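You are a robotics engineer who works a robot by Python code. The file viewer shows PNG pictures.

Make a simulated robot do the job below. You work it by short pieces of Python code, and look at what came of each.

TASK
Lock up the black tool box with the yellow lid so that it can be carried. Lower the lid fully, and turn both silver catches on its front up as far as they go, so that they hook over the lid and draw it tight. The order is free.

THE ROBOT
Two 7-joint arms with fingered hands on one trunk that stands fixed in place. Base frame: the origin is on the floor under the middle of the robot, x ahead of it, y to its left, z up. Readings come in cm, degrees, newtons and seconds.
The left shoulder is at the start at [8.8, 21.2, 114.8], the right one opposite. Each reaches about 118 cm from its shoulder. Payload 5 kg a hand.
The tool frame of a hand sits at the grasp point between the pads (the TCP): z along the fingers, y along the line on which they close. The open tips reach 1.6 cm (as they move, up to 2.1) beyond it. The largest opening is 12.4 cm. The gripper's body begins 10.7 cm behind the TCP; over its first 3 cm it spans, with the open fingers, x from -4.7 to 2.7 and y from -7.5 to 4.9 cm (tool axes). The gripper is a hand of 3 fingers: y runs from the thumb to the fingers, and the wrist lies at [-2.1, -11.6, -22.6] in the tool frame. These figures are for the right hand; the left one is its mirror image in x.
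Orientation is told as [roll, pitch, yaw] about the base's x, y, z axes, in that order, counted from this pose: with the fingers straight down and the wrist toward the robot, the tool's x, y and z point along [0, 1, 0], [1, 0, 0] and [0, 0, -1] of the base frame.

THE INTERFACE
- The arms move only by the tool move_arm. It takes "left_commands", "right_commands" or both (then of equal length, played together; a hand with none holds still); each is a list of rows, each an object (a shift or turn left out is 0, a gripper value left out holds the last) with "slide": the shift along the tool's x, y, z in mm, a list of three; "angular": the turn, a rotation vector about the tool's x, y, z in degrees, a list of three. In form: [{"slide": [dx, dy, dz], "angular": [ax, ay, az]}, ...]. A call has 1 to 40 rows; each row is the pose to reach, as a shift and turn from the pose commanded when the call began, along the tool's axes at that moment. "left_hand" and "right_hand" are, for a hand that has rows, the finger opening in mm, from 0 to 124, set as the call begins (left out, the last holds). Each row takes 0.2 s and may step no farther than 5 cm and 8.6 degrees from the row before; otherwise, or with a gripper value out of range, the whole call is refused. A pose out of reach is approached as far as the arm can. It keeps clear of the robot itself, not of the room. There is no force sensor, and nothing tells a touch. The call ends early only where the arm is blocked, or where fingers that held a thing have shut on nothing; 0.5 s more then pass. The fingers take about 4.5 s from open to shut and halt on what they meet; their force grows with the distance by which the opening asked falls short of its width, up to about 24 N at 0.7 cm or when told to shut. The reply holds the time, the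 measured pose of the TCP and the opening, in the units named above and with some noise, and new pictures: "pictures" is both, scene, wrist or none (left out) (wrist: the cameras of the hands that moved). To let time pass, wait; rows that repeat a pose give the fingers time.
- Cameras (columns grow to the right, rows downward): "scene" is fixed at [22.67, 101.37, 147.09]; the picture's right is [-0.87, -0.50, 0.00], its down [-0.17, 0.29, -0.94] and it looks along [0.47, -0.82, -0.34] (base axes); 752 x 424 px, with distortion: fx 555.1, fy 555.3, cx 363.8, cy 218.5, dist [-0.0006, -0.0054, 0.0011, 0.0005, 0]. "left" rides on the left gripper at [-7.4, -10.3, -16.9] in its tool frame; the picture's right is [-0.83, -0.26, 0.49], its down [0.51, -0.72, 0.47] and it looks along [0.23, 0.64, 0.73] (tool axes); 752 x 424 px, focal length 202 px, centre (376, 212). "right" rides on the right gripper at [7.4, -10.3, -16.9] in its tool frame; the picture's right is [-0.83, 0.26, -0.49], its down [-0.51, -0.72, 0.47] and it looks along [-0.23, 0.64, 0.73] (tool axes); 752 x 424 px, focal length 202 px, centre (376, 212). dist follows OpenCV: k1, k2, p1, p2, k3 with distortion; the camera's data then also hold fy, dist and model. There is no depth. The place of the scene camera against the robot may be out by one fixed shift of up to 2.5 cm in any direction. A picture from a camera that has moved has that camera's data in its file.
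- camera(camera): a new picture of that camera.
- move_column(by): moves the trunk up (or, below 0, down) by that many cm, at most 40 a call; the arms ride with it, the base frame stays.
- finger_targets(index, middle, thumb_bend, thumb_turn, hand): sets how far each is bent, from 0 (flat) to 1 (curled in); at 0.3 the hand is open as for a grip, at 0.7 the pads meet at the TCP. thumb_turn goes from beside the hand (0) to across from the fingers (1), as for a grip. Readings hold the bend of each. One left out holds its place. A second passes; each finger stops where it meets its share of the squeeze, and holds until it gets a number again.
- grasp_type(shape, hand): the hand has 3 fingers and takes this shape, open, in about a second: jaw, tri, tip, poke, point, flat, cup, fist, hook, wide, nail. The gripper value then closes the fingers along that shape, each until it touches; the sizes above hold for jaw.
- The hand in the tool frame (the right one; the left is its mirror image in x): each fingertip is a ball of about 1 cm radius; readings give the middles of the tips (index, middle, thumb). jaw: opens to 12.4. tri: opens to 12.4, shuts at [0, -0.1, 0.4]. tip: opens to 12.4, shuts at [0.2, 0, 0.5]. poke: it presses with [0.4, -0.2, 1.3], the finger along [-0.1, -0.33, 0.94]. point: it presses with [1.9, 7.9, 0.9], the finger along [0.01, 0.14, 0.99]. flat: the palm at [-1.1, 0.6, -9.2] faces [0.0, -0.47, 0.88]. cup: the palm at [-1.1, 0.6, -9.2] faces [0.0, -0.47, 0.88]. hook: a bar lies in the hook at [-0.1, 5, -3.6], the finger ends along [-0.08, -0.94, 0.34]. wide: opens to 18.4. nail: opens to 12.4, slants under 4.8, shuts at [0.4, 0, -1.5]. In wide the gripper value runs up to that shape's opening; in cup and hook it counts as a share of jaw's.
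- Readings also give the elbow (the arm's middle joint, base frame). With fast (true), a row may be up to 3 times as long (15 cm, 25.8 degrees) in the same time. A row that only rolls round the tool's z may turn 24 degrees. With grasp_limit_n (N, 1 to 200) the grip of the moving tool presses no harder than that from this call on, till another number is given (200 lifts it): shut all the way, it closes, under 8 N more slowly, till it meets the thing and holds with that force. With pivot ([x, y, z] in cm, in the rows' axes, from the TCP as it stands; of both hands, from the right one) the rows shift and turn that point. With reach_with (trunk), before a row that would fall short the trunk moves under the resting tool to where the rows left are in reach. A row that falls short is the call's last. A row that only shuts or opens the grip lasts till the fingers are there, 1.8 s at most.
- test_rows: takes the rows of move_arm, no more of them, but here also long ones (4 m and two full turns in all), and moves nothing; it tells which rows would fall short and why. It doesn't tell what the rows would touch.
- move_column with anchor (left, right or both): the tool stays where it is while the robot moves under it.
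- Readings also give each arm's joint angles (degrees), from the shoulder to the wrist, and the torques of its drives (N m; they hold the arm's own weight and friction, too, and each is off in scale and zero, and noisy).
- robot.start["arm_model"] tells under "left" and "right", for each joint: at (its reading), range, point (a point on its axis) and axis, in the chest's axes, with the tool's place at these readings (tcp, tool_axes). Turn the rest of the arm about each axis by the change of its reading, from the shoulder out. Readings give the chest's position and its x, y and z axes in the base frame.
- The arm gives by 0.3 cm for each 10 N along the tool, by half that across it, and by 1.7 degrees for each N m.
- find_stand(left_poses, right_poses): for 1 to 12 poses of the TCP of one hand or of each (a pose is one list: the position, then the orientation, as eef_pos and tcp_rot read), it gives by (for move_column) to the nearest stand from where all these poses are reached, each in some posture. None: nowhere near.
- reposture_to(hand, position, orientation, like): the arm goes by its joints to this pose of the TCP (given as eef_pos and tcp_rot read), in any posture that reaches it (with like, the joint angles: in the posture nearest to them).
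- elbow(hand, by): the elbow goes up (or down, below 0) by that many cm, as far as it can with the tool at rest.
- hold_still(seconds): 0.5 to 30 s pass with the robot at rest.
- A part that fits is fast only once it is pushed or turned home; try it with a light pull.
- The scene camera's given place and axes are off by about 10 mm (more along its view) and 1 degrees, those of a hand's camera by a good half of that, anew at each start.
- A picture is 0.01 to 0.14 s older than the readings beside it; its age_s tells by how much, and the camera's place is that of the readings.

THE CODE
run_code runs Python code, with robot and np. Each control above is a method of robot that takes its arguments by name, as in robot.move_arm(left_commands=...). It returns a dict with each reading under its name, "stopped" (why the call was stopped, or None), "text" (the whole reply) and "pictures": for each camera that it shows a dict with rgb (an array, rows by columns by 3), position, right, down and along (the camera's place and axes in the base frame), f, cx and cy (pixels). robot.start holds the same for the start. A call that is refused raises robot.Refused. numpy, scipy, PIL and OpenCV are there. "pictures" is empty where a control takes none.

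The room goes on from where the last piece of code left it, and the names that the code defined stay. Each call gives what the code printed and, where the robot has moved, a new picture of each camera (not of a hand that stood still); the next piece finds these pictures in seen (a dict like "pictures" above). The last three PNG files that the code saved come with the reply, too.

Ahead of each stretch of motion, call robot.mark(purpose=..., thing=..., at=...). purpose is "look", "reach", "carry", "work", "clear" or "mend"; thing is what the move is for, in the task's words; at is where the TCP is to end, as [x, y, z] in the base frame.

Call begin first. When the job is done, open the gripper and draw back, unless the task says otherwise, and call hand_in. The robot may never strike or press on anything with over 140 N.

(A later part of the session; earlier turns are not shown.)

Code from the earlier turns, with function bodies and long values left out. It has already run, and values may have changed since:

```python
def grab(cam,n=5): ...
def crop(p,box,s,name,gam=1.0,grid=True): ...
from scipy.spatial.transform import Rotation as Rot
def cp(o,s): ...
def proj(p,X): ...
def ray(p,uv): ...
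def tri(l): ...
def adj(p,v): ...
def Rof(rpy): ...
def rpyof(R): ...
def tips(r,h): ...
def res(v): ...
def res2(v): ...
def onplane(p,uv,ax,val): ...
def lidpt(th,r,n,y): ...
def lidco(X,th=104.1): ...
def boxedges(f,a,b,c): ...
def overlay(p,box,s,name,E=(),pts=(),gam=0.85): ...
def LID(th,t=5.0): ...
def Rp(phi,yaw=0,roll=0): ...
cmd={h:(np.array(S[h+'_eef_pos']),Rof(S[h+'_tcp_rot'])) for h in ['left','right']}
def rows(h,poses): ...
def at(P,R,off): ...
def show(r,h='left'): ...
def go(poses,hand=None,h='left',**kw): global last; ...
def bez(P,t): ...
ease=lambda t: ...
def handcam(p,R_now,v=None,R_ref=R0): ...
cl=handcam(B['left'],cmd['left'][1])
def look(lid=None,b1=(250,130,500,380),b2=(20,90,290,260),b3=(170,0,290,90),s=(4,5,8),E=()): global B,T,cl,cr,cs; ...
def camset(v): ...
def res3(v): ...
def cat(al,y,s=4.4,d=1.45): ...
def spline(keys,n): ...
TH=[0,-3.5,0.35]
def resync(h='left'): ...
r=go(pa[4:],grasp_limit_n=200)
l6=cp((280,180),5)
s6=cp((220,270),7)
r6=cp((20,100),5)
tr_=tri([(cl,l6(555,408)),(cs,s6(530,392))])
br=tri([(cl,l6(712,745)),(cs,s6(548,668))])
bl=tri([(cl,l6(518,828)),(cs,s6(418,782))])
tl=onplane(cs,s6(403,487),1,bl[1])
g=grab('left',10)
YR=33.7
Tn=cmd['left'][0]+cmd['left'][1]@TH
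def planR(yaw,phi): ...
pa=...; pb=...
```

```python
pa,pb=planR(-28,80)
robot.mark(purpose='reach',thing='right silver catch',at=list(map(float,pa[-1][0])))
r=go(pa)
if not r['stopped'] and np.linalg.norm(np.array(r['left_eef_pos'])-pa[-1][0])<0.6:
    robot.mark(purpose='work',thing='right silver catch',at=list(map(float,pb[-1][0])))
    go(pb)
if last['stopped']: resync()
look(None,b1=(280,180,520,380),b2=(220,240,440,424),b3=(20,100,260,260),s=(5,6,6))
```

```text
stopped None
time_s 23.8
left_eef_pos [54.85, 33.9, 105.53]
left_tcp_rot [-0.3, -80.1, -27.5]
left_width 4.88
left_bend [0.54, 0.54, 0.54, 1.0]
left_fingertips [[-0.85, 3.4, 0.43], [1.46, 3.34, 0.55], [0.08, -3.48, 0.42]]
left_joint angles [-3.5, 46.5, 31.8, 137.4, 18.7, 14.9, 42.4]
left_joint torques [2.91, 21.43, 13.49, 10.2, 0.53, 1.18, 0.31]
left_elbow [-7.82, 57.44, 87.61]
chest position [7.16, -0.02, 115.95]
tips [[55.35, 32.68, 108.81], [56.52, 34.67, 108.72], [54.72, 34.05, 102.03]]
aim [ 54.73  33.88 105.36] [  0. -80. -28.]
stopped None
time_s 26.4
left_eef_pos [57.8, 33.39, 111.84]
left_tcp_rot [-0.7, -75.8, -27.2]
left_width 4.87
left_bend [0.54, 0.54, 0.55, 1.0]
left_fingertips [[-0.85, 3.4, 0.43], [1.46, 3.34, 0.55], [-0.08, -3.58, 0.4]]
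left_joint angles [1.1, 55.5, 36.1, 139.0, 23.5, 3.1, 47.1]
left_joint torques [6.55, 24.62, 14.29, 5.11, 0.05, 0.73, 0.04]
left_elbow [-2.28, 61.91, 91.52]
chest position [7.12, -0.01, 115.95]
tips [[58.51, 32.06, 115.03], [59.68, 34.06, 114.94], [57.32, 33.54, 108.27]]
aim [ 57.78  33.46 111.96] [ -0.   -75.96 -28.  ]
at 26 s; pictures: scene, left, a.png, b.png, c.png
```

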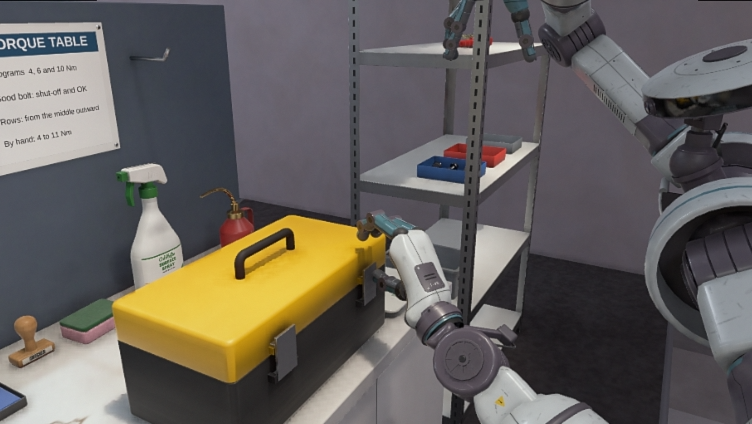

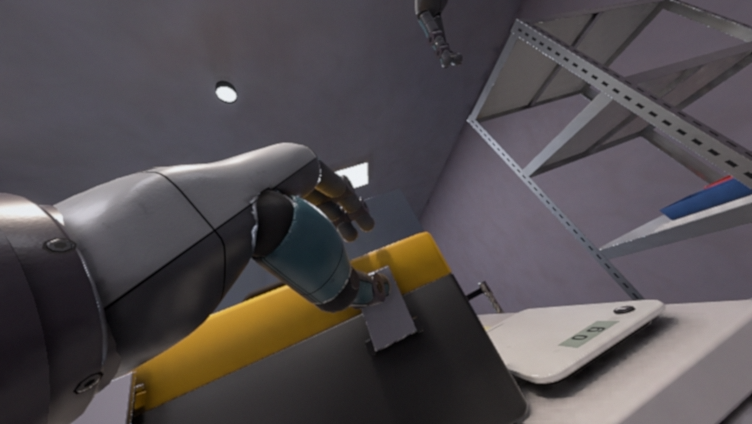

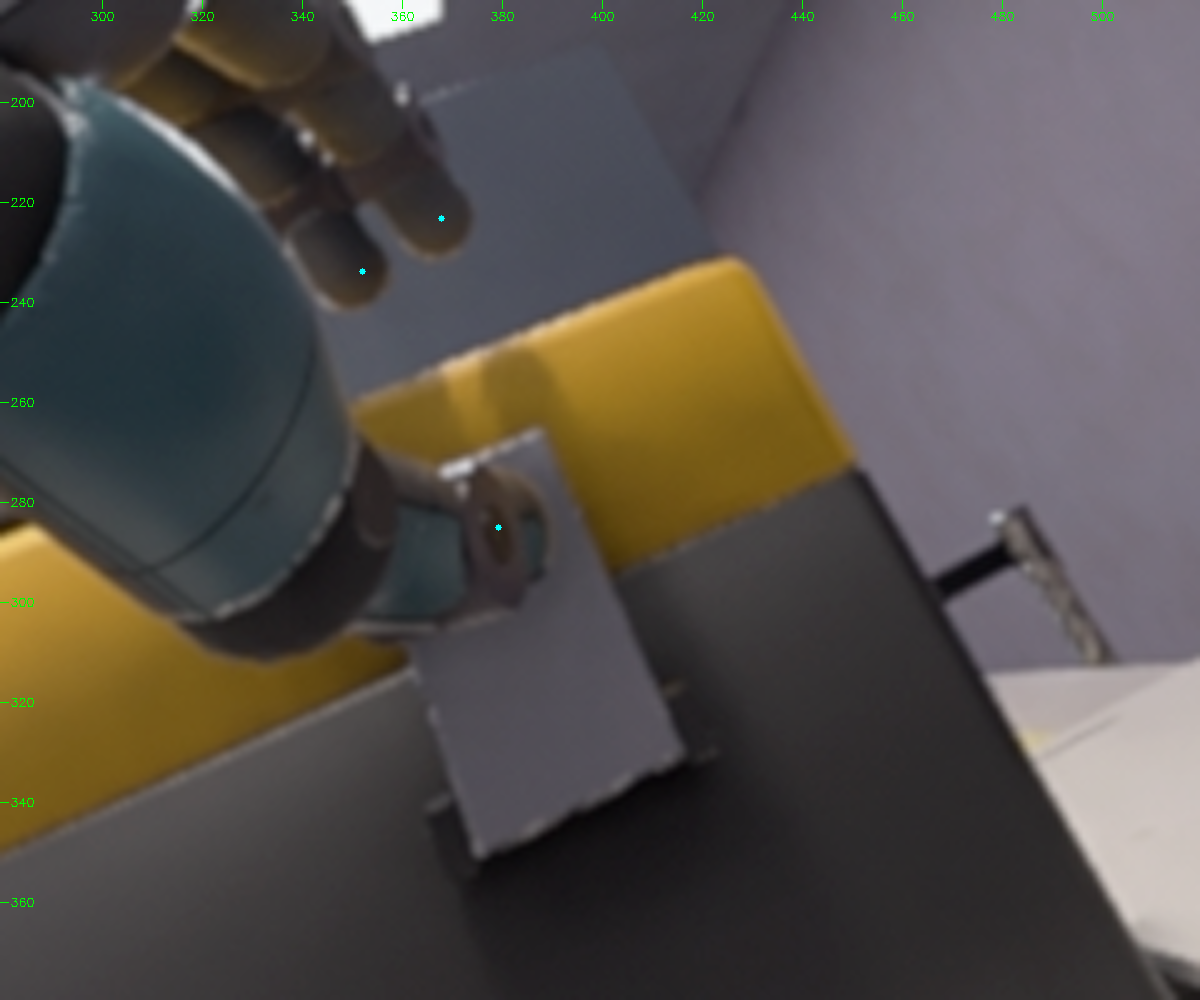

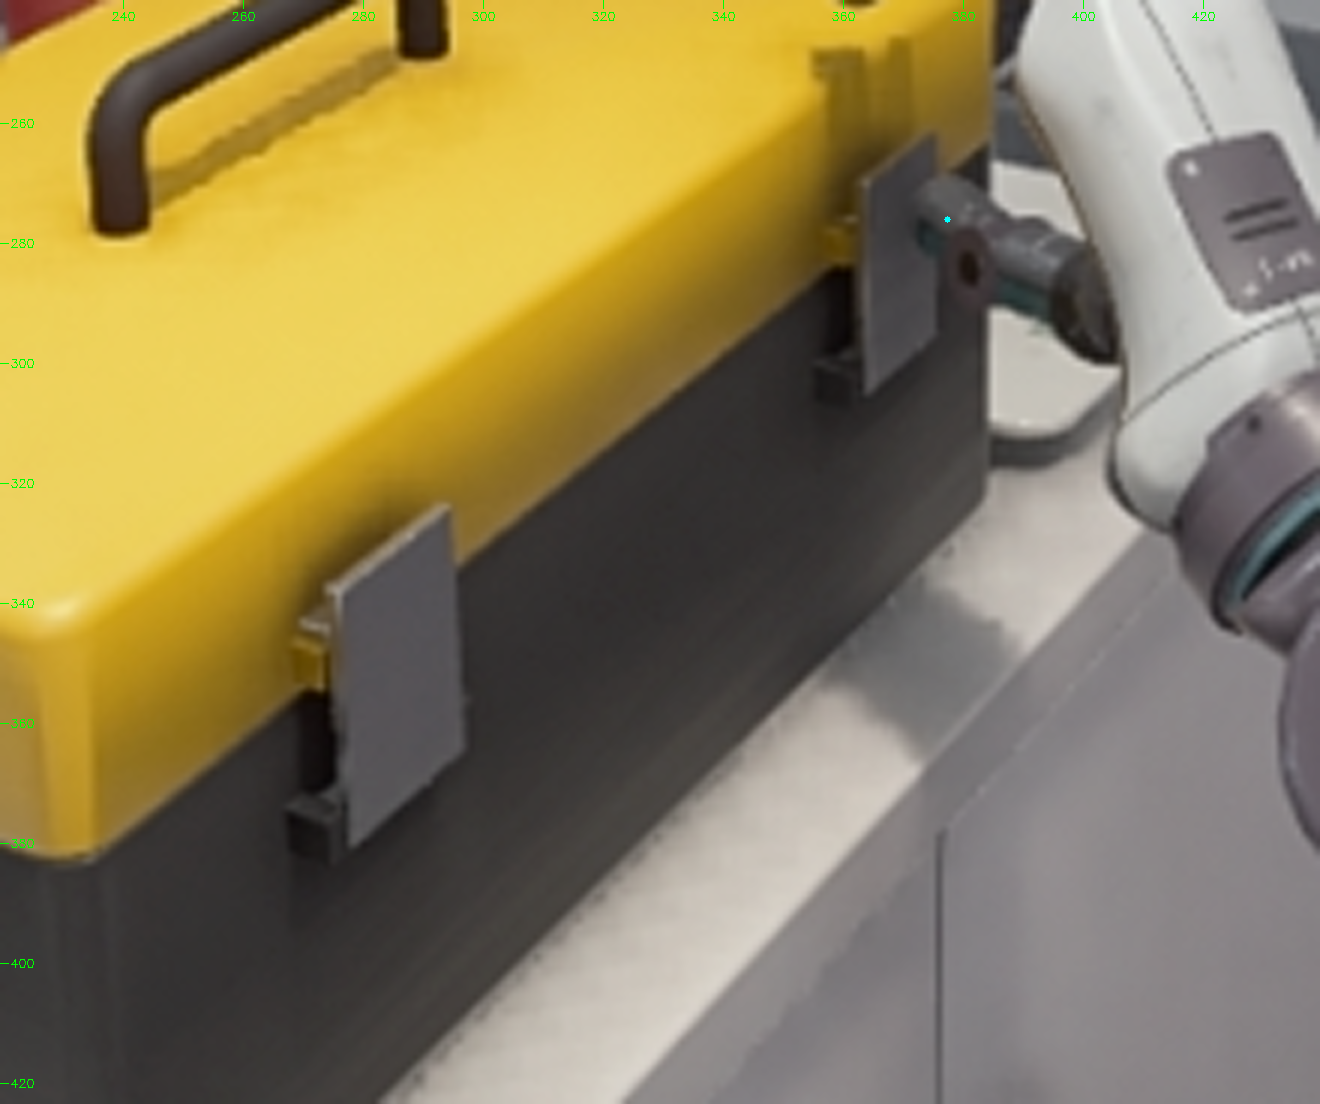

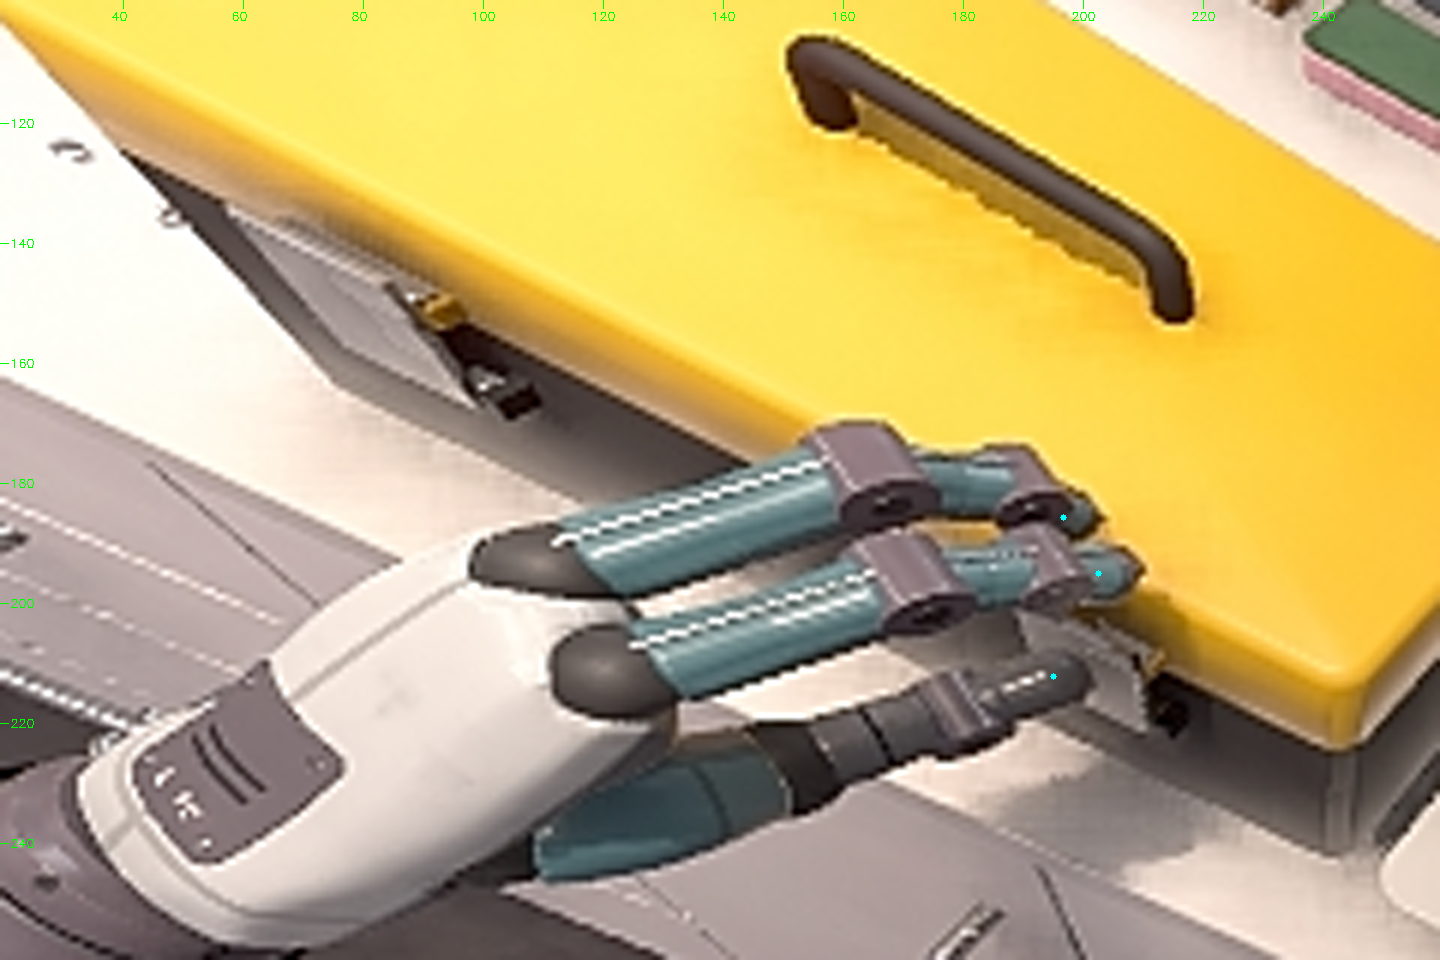

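```python
s7=cp((220,240),6)
tr_=tri([(cl,l6(541,430)),(cs,s7(936,134))]); br=tri([(cl,l6(685,755)),(cs,s7(937,335))]); bl=tri([(cl,l6(480,858)),(cs,s7(867,394))])
tl=onplane(cs,s7(867,183),1,bl[1])
print(tr_,br,bl,tl)
angs=[np.degrees(np.arctan2(a[0]-b[0],a[2]-b[2])) for a,b in [(tr_,br),(tl,bl)]];print(angs)
p0=cmd['left'][0]; pe=np.array([47,46,117.])
ps=[(bez([p0,p0+[-7,5,0],pe],t),Rp(76+4*t,-28-4*t)) for t in [0.7*ease(i/8)+0.3*i/8 for i in range(1,9)]]
tr=robot.test_rows(left_commands=rows('left',ps));print(tr['text'])
if max(map(abs,angs))<2 and 'every row is in reach' in tr['text']:
    robot.mark(purpose='clear',thing='black tool box',at=list(map(float,pe)))
    go(ps,hand=124)
    if last['stopped']: resync()
    look(None,b1=(100,150,600,424),b2=(220,240,440,424),b3=(20,100,260,260),s=(3,6,6))
```

```text
[ 58.53  31.89 109.81] [ 58.5   31.81 103.64] [ 58.5   35.76 103.66] [ 58.51  35.76 109.93]
[np.float64(0.33465038023231225), np.float64(0.06693704485945885)]
every row is in reach
left fingertips at the last pose, as now bent (base frame): [[47.5, 44.6, 120.2], [48.8, 46.7, 120.2], [46.8, 46.0, 113.3]]
stopped None
time_s 28.5
left_eef_pos [46.84, 45.87, 116.94]
left_tcp_rot [-0.4, -79.8, -31.5]
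left_width 12.3
left_bend [0.3, 0.3, 0.3, 0.97]
left_fingertips [[-0.83, 7.01, 0.35], [1.53, 7.12, 0.48], [-0.01, -7.16, 0.14]]
left_joint angles [-31.3, 49.9, 70.5, 132.4, 22.8, 30.4, 64.9]
left_joint torques [-3.64, 13.52, 15.2, 4.64, 1.12, 0.53, 0.24]
left_elbow [-16.33, 60.07, 101.46]
chest position [7.16, -0.01, 115.95]
tips [[47.75, 44.33, 123.78], [49.12, 46.26, 123.86], [45.87, 46.45, 109.87]]
aim [ 47.  46. 117.] [ -0. -80. -32.]
at 28 s; pictures: scene, left, a.png, b.png, c.png
```

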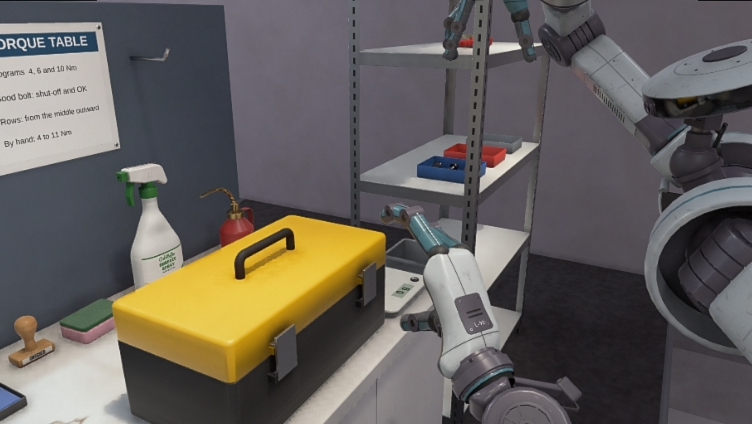

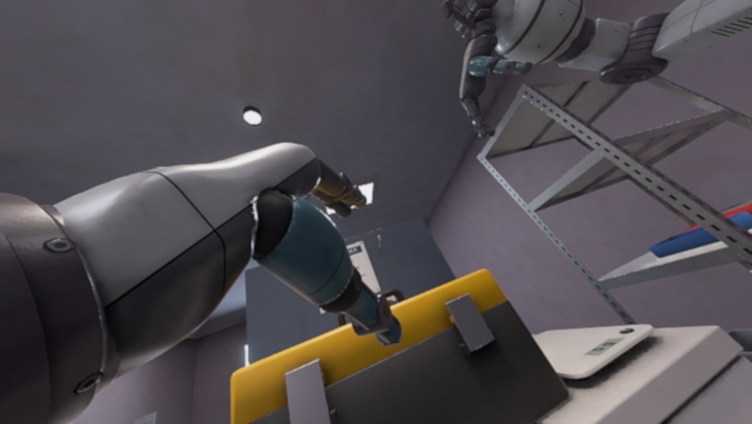

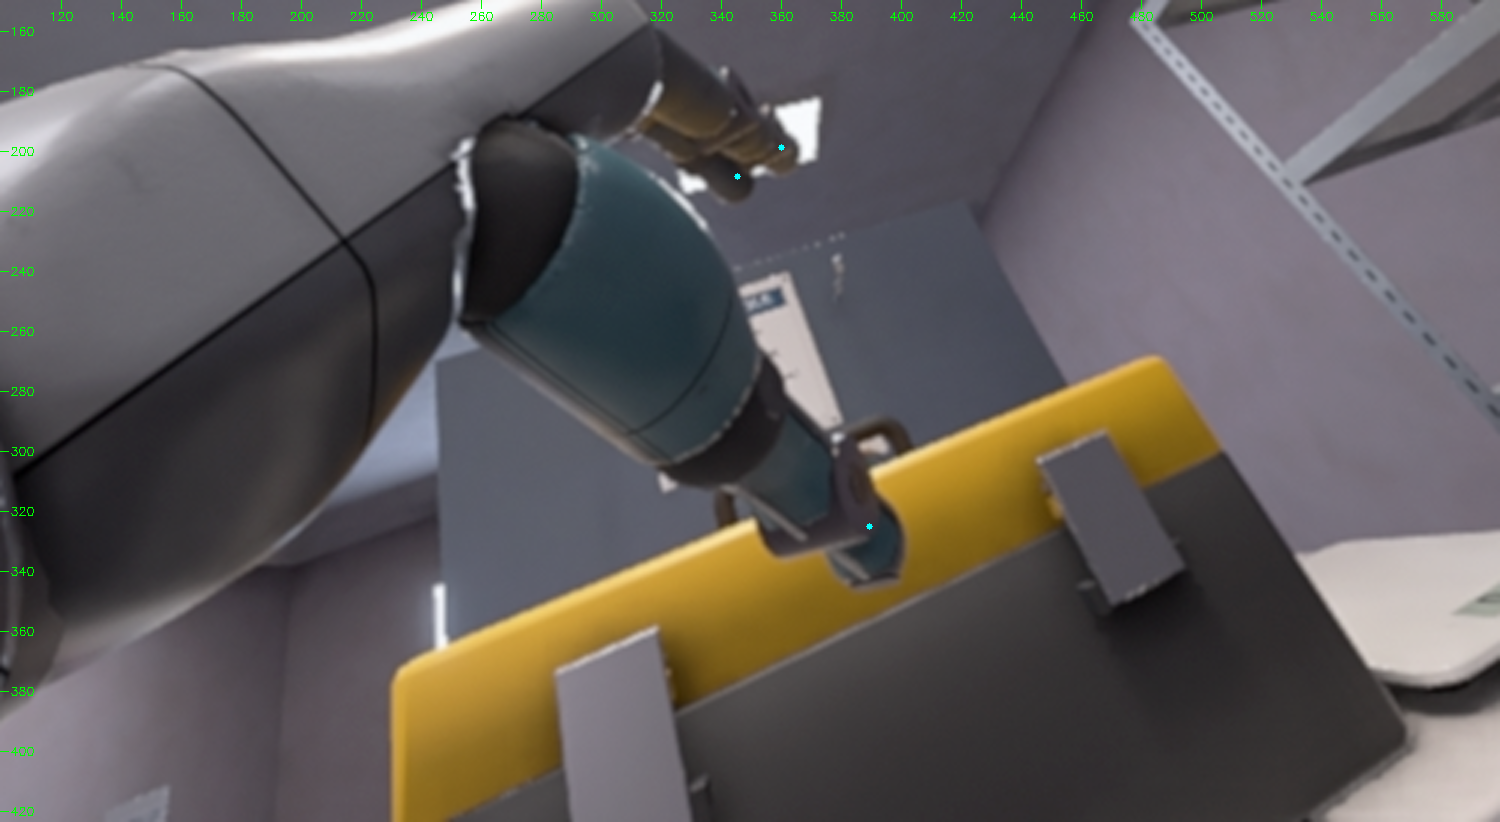

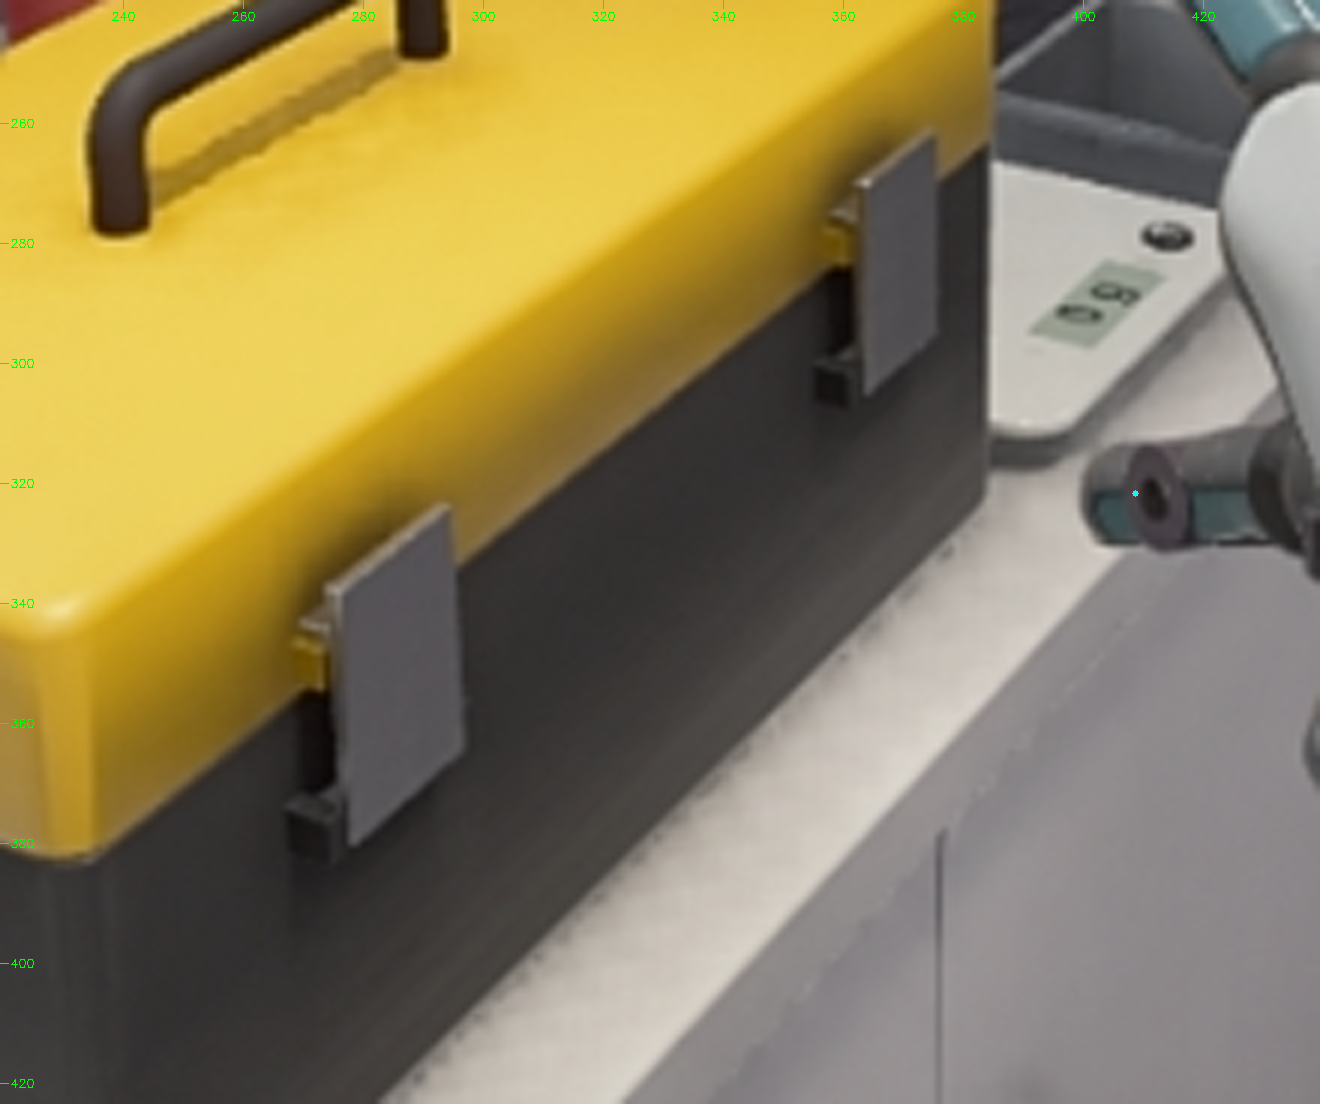

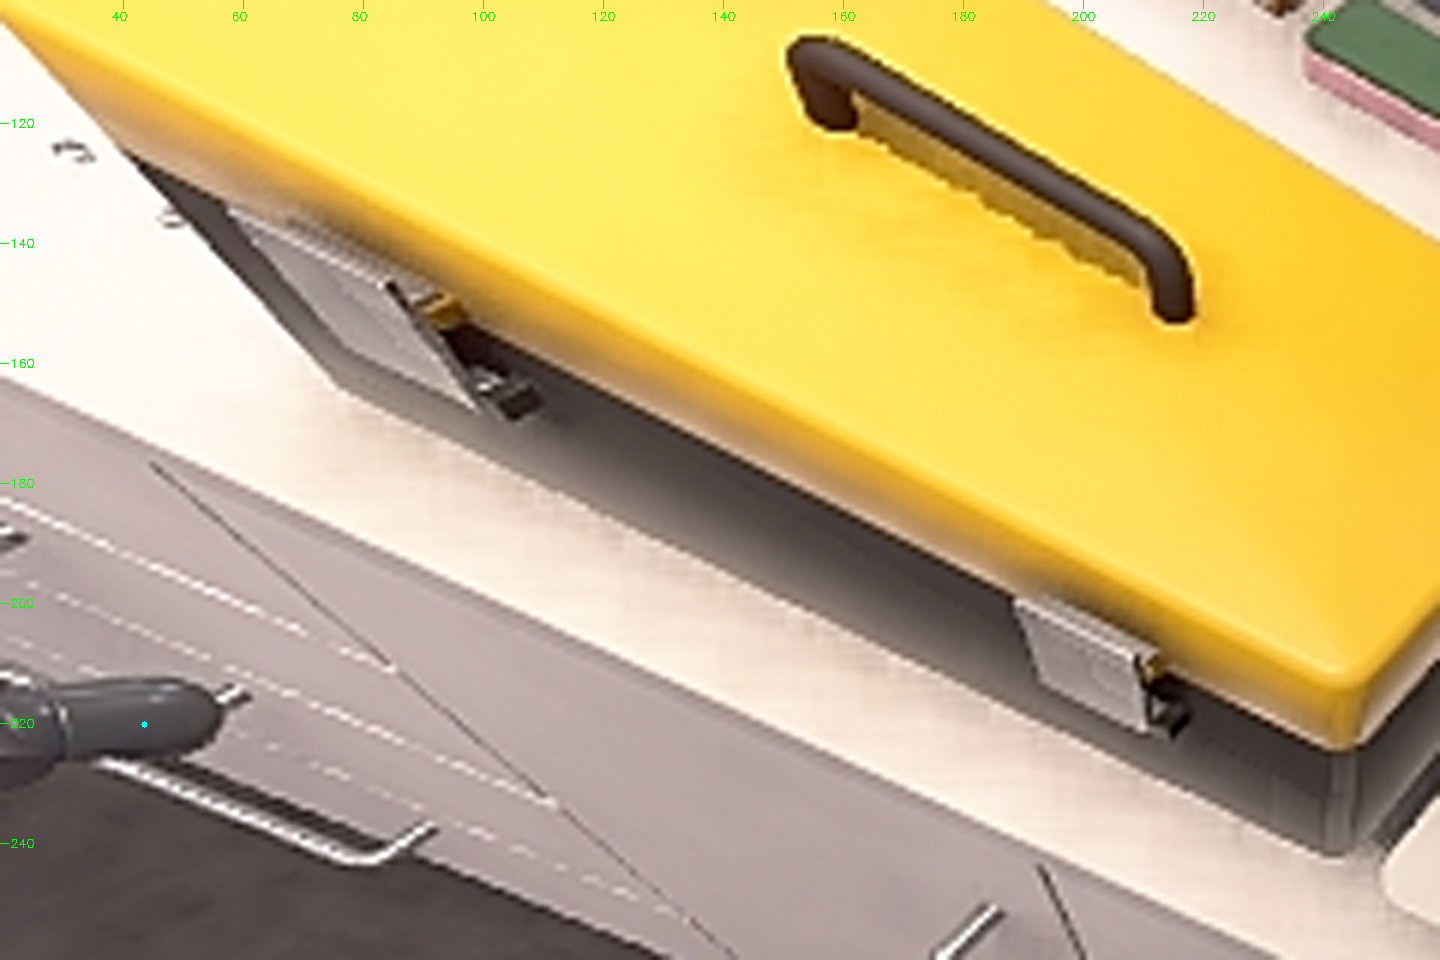

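Request:
hand_in()

```text
Handed in.
```

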